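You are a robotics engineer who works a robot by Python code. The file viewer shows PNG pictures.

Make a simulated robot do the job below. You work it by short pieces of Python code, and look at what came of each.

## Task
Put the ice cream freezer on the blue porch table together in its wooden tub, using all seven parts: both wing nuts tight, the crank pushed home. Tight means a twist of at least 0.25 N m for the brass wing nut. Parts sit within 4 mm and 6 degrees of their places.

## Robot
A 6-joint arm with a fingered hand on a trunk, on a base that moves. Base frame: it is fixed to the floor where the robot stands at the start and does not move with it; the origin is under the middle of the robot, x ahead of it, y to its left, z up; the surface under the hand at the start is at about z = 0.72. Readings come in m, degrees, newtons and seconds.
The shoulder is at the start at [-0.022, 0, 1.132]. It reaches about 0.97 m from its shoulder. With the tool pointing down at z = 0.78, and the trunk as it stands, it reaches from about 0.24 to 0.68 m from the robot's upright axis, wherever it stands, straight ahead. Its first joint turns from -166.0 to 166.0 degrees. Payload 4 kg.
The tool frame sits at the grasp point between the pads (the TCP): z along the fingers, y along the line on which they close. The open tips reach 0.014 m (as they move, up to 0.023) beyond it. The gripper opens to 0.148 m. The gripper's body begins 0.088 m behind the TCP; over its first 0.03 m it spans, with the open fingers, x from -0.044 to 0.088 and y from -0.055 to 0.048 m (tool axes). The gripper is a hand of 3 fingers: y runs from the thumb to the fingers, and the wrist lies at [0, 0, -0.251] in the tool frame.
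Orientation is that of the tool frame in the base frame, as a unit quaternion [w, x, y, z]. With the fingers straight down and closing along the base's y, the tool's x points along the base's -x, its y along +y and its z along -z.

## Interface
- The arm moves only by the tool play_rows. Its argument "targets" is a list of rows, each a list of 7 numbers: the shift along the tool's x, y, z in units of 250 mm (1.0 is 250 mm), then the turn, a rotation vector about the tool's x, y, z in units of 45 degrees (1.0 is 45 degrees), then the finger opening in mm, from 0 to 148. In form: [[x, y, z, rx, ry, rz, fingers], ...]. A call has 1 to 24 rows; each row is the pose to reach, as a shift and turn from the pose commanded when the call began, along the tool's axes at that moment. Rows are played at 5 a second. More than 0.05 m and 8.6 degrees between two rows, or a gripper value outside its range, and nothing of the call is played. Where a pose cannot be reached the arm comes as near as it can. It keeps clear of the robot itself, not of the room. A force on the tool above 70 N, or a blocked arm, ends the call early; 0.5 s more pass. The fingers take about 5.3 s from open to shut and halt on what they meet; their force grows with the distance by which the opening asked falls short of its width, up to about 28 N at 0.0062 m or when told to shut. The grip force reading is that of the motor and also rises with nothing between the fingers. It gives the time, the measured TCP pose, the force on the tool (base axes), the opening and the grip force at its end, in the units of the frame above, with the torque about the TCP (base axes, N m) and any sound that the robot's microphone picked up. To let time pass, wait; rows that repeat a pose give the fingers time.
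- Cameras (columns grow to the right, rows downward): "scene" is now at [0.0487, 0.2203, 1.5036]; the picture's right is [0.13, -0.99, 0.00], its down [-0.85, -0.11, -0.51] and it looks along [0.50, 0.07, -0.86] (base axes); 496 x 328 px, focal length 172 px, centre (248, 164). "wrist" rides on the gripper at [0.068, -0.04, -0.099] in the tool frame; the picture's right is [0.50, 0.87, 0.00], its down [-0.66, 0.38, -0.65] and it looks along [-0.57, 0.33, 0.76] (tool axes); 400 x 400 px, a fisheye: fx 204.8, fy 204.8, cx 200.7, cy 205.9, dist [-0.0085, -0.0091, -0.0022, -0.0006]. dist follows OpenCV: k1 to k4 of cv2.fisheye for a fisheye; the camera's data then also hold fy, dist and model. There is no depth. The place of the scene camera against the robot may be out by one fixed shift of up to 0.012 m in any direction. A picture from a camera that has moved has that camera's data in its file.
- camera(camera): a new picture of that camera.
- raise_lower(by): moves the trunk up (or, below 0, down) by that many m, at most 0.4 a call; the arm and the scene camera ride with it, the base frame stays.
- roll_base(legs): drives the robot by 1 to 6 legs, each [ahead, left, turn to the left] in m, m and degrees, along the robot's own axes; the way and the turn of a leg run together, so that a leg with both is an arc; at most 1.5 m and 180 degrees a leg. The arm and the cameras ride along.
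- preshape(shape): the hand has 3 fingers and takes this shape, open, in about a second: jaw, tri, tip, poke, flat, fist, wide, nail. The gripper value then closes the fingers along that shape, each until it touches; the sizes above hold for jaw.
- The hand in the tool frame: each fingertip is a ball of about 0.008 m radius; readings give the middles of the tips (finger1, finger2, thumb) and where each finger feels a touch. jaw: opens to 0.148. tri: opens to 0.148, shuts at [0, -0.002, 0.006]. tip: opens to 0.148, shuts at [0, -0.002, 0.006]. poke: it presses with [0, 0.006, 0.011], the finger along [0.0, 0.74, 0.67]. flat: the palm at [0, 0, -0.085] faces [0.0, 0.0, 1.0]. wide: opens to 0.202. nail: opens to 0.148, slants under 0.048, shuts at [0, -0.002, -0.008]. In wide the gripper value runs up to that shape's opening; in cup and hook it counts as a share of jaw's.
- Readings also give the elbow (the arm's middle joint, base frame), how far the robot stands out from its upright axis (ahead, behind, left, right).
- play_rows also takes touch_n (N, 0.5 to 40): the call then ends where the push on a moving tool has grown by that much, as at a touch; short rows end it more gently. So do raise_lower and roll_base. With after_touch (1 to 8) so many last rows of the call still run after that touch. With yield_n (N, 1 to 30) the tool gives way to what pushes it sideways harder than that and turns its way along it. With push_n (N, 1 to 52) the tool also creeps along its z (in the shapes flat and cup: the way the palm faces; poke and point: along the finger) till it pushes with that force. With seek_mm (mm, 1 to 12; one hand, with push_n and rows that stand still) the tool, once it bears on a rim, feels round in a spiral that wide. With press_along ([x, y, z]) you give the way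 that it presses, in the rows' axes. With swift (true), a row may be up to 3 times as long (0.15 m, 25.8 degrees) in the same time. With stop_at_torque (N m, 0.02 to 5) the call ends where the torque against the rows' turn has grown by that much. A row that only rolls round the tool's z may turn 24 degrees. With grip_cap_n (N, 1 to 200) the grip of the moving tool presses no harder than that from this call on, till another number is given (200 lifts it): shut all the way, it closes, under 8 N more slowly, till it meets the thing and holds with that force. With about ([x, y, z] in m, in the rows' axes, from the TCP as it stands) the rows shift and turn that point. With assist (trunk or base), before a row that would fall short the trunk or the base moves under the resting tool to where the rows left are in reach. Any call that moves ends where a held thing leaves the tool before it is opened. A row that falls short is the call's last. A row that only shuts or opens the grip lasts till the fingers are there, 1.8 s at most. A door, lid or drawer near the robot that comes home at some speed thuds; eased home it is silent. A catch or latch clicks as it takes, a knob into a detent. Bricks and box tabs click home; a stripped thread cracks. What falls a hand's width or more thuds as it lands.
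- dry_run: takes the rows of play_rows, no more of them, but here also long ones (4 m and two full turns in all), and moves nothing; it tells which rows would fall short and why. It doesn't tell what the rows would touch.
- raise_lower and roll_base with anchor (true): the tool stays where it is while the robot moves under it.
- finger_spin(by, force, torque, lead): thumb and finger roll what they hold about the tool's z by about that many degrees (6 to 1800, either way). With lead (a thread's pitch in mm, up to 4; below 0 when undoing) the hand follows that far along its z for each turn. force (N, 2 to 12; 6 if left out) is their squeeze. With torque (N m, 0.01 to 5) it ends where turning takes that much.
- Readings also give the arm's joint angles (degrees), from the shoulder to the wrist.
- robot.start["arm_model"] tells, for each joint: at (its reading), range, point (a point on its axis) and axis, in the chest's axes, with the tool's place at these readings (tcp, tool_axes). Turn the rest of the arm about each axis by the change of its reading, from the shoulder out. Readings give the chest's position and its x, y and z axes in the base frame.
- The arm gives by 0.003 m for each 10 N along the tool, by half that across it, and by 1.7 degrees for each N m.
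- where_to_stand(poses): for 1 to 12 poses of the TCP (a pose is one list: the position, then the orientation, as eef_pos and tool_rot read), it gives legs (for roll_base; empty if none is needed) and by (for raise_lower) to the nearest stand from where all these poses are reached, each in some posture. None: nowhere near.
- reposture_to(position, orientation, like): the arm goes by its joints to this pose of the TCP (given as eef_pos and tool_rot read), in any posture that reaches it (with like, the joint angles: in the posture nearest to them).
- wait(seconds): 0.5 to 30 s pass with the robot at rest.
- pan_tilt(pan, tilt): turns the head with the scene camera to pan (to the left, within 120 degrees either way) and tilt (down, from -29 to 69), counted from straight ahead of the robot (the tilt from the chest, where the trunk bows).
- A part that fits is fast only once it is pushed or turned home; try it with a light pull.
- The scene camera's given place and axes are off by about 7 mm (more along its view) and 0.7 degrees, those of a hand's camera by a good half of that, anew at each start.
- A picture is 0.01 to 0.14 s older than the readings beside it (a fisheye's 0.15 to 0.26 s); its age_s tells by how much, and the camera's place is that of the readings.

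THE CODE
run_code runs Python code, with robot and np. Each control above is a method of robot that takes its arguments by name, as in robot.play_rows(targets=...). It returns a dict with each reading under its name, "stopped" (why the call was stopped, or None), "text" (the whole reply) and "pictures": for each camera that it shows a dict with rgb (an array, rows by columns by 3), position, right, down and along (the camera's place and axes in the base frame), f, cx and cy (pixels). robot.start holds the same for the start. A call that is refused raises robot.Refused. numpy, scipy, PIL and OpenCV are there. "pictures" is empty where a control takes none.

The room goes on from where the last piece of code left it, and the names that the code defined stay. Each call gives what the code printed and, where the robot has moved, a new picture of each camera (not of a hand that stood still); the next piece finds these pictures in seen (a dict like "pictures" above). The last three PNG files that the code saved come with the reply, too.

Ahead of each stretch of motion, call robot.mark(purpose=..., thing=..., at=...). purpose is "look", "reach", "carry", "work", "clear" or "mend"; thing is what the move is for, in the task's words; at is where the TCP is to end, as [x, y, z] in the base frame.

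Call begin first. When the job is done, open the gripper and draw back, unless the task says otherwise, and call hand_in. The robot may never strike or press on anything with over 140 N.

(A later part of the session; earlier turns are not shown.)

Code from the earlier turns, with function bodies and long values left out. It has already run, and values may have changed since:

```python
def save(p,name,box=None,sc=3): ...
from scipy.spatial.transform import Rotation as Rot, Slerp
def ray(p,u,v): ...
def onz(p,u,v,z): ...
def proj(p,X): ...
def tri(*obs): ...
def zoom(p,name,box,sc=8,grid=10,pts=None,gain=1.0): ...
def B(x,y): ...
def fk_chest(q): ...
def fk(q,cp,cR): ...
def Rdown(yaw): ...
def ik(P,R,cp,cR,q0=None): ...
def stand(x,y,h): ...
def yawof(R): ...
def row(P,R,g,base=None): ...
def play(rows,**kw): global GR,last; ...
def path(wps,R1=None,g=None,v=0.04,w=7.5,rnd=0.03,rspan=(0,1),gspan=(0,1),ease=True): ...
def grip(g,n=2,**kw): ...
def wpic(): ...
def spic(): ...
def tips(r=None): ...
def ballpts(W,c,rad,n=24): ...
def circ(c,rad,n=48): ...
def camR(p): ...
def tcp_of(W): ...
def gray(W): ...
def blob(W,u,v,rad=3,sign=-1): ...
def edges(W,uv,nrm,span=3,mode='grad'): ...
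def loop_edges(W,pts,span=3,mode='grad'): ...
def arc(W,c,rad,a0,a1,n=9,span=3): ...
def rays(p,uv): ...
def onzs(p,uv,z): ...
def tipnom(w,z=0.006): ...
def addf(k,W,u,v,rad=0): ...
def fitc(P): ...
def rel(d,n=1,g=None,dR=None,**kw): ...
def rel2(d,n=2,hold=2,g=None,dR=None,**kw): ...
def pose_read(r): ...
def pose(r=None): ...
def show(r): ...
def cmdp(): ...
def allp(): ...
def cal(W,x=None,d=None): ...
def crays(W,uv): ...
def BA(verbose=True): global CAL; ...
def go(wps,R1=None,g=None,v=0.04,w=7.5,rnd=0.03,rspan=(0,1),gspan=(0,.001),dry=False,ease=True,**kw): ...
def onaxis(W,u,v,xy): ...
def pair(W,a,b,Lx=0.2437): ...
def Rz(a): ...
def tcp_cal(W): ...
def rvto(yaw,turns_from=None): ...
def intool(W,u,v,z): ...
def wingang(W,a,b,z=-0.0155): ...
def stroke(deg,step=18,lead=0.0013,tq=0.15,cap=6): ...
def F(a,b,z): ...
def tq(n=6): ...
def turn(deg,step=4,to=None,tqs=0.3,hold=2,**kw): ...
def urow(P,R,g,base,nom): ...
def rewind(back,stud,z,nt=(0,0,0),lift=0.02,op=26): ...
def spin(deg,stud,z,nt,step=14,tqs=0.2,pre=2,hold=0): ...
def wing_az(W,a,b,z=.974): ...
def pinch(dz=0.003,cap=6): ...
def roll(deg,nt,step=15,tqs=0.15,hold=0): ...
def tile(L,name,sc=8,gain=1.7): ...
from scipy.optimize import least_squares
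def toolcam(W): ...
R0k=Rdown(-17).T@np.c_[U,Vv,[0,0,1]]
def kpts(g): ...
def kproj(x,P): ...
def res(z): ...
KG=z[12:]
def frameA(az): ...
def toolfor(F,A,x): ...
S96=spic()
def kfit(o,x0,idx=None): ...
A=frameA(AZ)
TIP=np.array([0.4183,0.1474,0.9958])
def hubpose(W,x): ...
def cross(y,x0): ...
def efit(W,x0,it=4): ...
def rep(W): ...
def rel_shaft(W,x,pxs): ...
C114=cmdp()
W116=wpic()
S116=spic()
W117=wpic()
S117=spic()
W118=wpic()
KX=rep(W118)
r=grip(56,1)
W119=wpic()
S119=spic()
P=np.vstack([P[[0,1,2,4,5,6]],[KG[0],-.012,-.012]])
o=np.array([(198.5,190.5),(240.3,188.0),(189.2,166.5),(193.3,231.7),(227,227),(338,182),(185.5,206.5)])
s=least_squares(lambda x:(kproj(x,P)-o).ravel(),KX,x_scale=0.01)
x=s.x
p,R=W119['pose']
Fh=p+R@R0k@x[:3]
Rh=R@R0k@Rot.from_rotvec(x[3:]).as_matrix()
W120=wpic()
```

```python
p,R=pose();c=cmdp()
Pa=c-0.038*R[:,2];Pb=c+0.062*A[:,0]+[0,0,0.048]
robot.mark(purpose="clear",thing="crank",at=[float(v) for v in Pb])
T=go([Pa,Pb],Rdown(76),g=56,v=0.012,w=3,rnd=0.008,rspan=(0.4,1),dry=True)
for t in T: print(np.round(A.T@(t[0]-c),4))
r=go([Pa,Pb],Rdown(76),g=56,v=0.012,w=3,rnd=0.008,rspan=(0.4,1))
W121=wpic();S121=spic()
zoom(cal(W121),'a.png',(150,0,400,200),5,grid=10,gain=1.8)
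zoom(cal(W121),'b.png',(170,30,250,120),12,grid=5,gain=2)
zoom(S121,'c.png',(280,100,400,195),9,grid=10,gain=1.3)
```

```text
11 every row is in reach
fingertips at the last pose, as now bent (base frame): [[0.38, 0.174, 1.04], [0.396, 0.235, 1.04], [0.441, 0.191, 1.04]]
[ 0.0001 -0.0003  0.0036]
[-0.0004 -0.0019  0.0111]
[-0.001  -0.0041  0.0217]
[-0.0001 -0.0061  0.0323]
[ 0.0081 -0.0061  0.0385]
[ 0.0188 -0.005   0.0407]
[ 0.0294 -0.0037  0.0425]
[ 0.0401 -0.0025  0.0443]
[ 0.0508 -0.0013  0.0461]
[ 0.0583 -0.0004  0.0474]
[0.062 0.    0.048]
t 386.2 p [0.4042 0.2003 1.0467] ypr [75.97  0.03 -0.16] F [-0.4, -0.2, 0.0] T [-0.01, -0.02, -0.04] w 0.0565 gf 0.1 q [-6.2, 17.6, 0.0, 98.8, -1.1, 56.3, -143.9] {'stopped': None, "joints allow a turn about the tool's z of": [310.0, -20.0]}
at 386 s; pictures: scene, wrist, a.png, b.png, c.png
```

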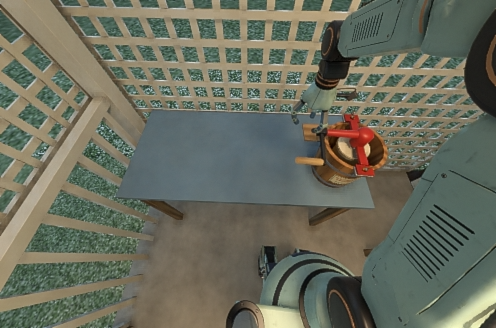

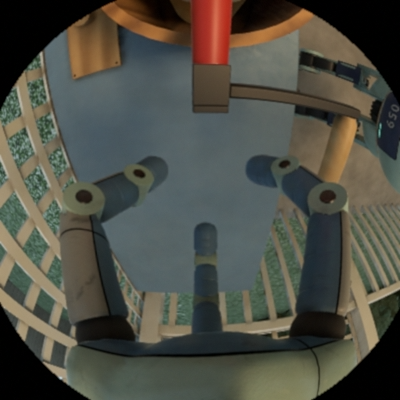

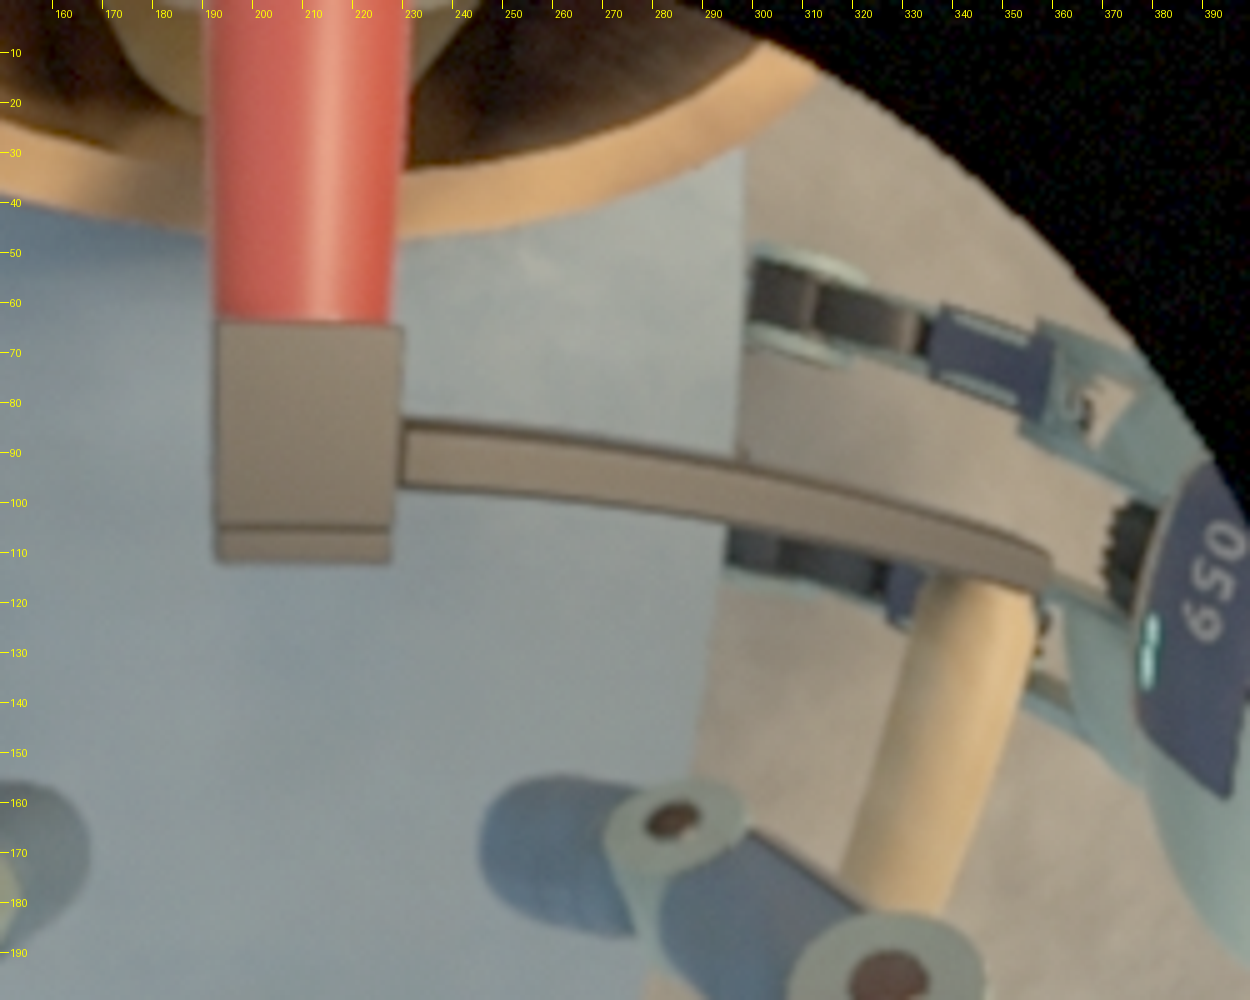

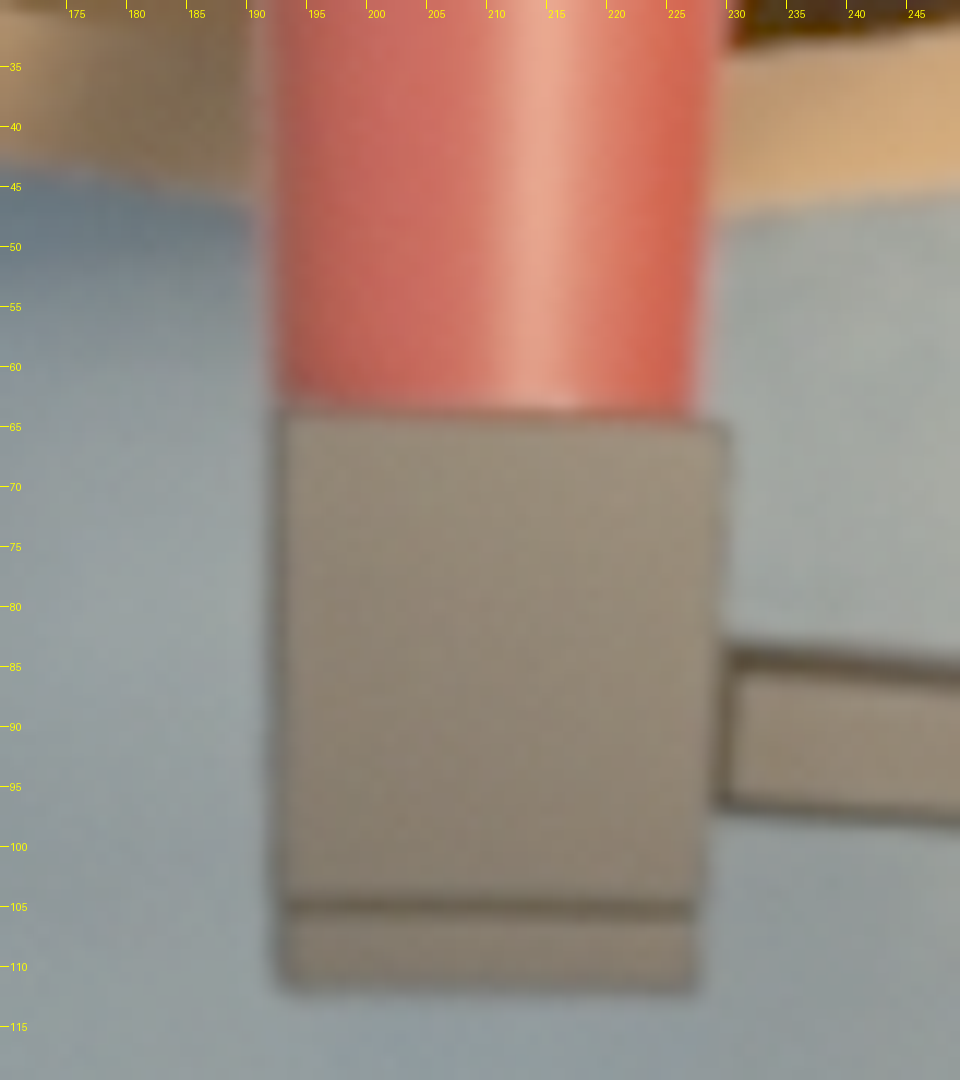

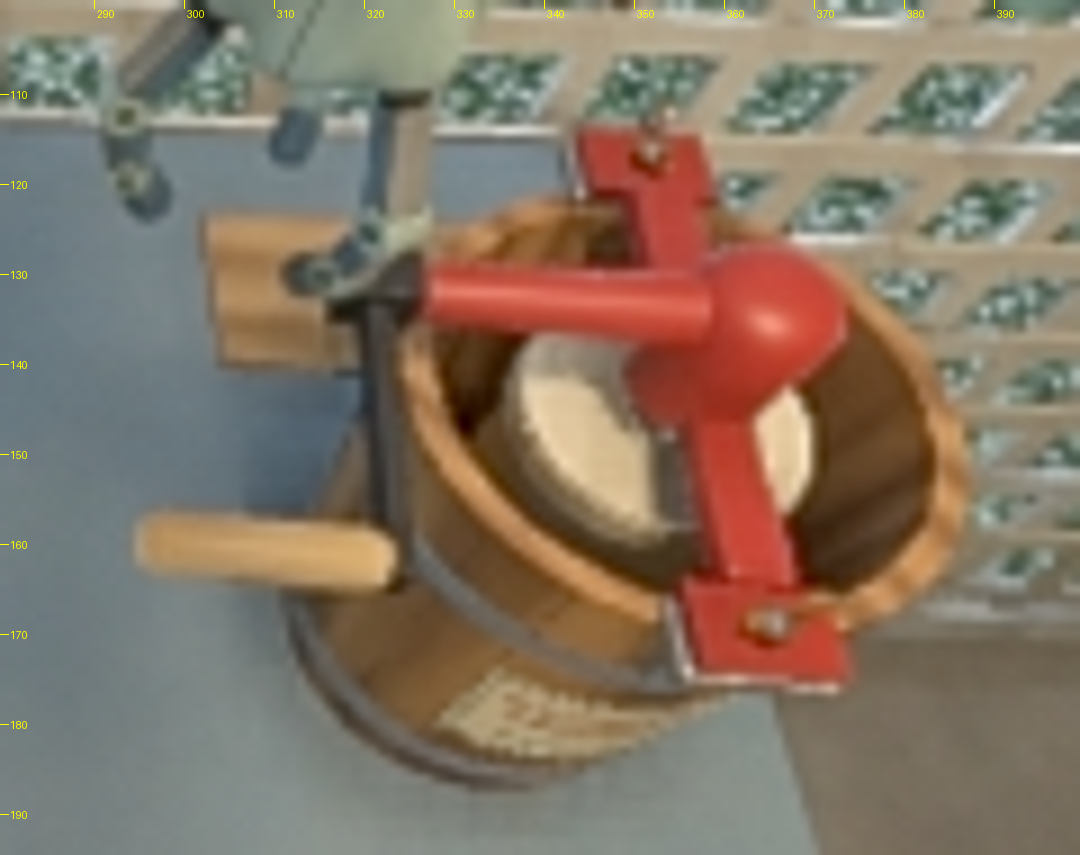

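```python
P=kpts(KG)
def wp(roll,pitch=0,yaw=0):
    return TIP+A@np.array([-0.0236,0.0008,-0.0015])+P@(A@Rot.from_rotvec(np.radians([roll,pitch,yaw])).as_matrix()).T
c=cal(W121);d=tcp_cal(W121)[0]-W121['pose'][0]
for ro in (0,-2,-4,-6): print(ro,np.round(proj(c,wp(ro)+d),1).tolist())
zoom(c,'a.png',(325,95,375,135),20,grid=5,gain=2,pts=np.vstack([wp(ro)[7:9]+d for ro in (0,-2,-4,-6)]))
```

```text
0 [[189.9, 64.1], [227.9, 65.1], [191.5, 63.9], [223.9, 64.6], [190.2, 111.3], [225.6, 112.0], [355.8, 107.8], [365.0, 112.7], [363.0, 121.1]]
-2 [[190.6, 64.1], [228.5, 65.1], [190.9, 63.9], [223.3, 64.6], [190.8, 111.4], [226.1, 111.8], [352.7, 106.3], [362.0, 111.1], [360.0, 119.3]]
-4 [[191.2, 64.1], [229.0, 65.2], [190.3, 63.9], [222.6, 64.6], [191.4, 111.5], [226.6, 111.7], [349.5, 104.7], [358.9, 109.4], [357.0, 117.5]]
-6 [[191.9, 64.1], [229.5, 65.2], [189.8, 63.9], [222.0, 64.5], [192.1, 111.7], [227.1, 111.6], [346.3, 103.2], [355.8, 107.8], [354.0, 115.7]]
at 386 s; pictures: a.png
```

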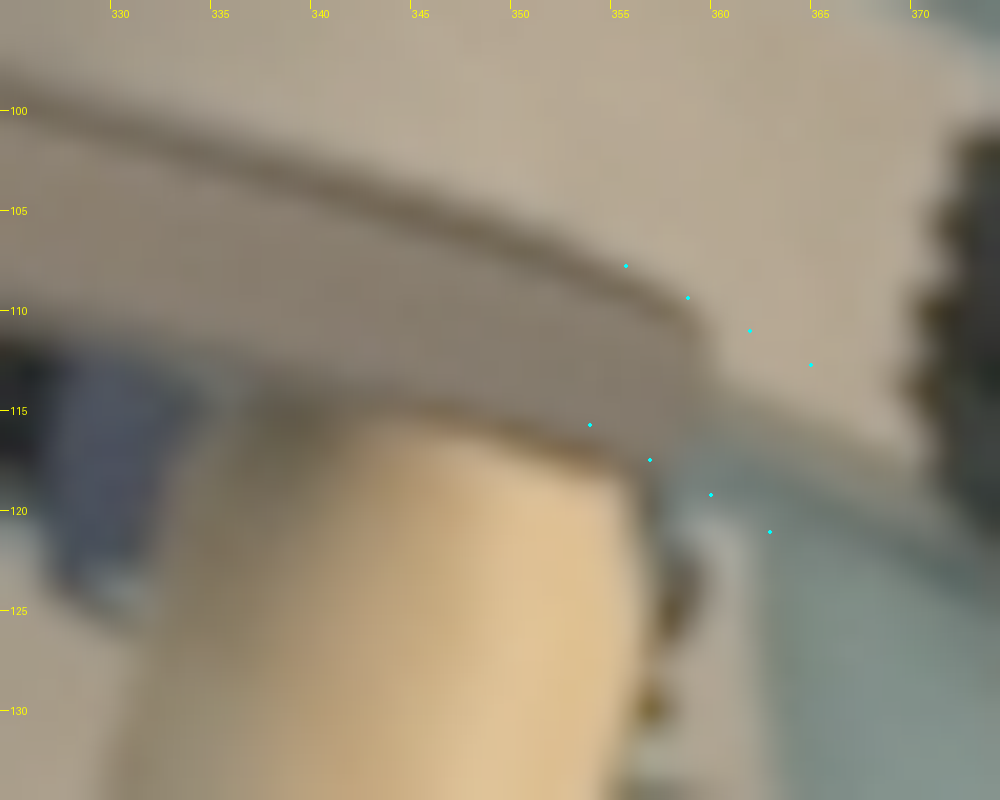

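```python
Pe=np.array([0.36,0.30,1.14])
robot.mark(purpose="clear",thing="crank",at=[float(v) for v in Pe])
r=go([Pe],Rdown(76),g=90,v=0.025)
W122=wpic();S122=spic()
tile([(S96,(290,100,395,195)),(S122,(290,100,395,195))],'a.png',7,gain=1.3)
zoom(S122,'b.png',(0,0,496,328),2,grid=0,gain=1.2)
tile([(S121,(290,120,335,170)),(S122,(290,120,335,170))],'c.png',12,gain=1.3)
```

```text
t 388.3 p [0.3583 0.2997 1.1407] ypr [75.98  0.04 -0.16] F [0.0, 0.2, 0.7] T [0.0, 0.01, 0.03] w 0.0889 gf 0.1 q [-19.8, 13.7, 0.0, 88.8, -2.7, 70.7, -130.1] {'stopped': None, "joints allow a turn about the tool's z of": [300.0, -40.0]}
at 388 s; pictures: scene, wrist, a.png, b.png, c.png
```

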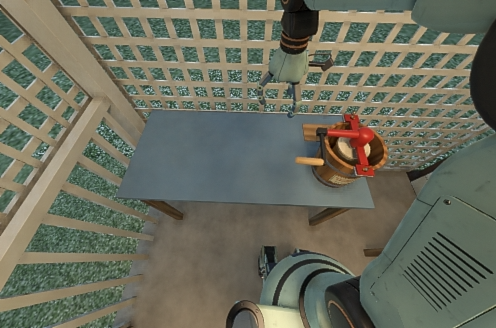

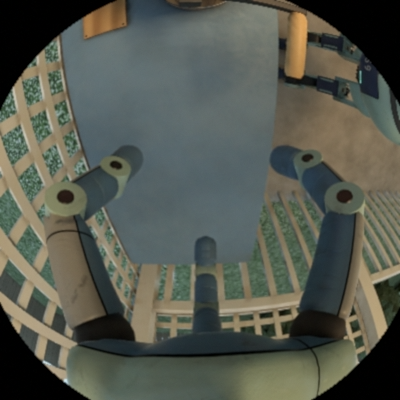

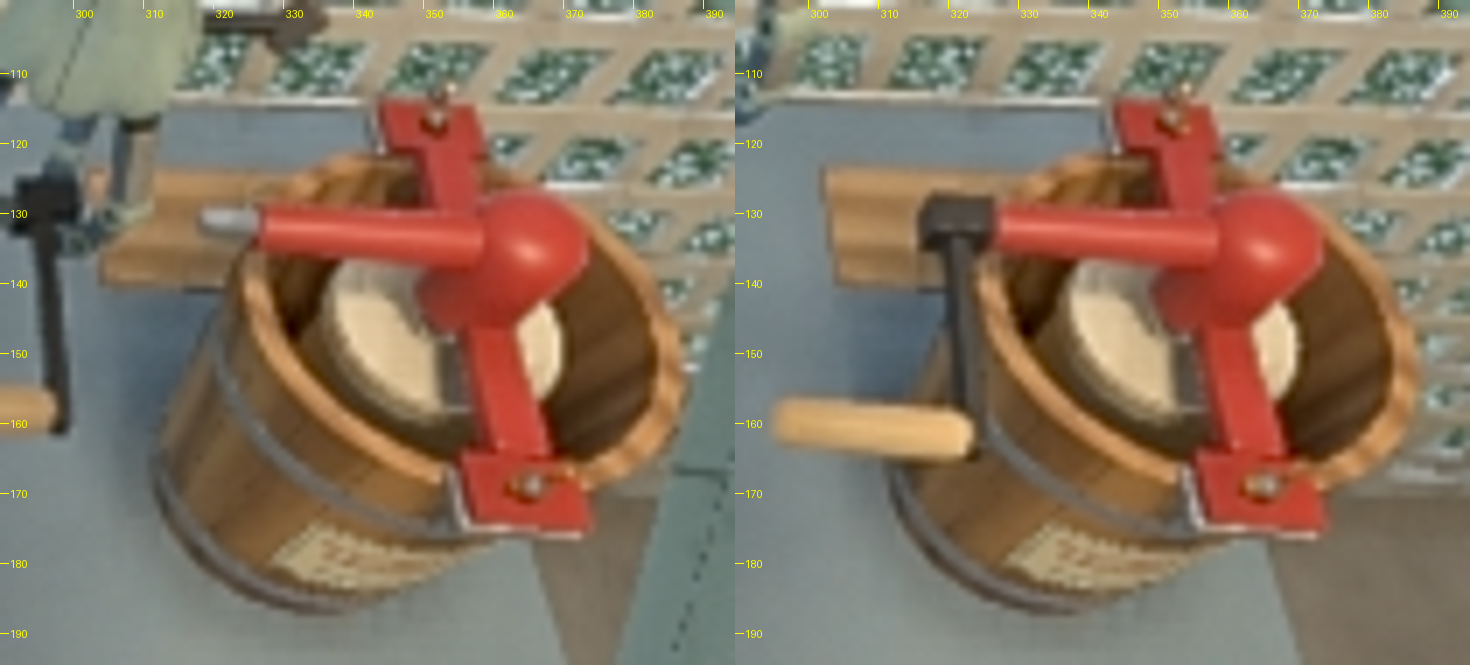

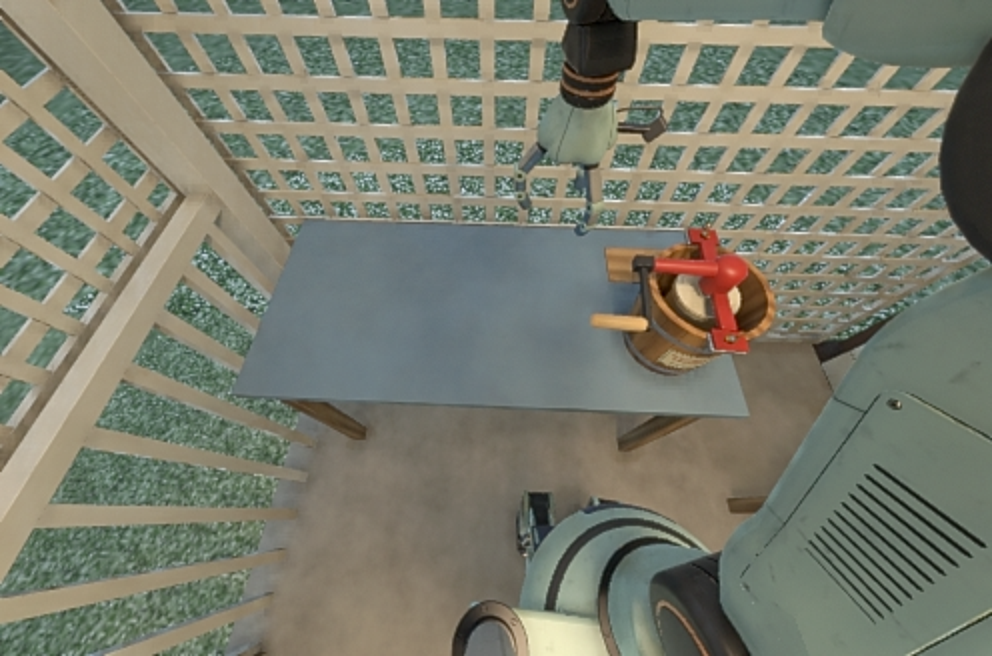

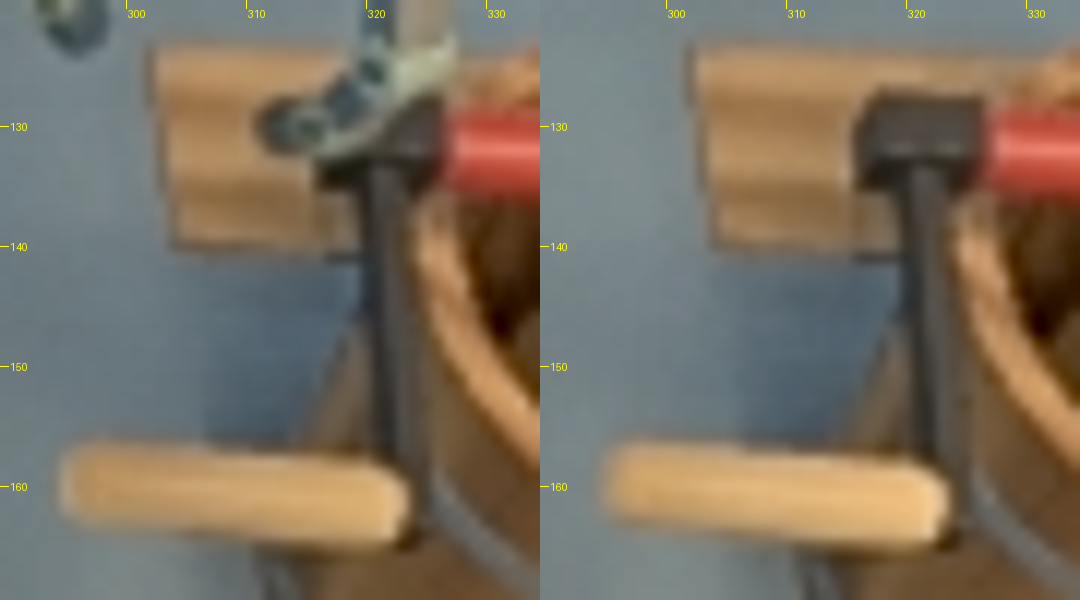

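Request:
hand_in()

```text
Handed in.
```

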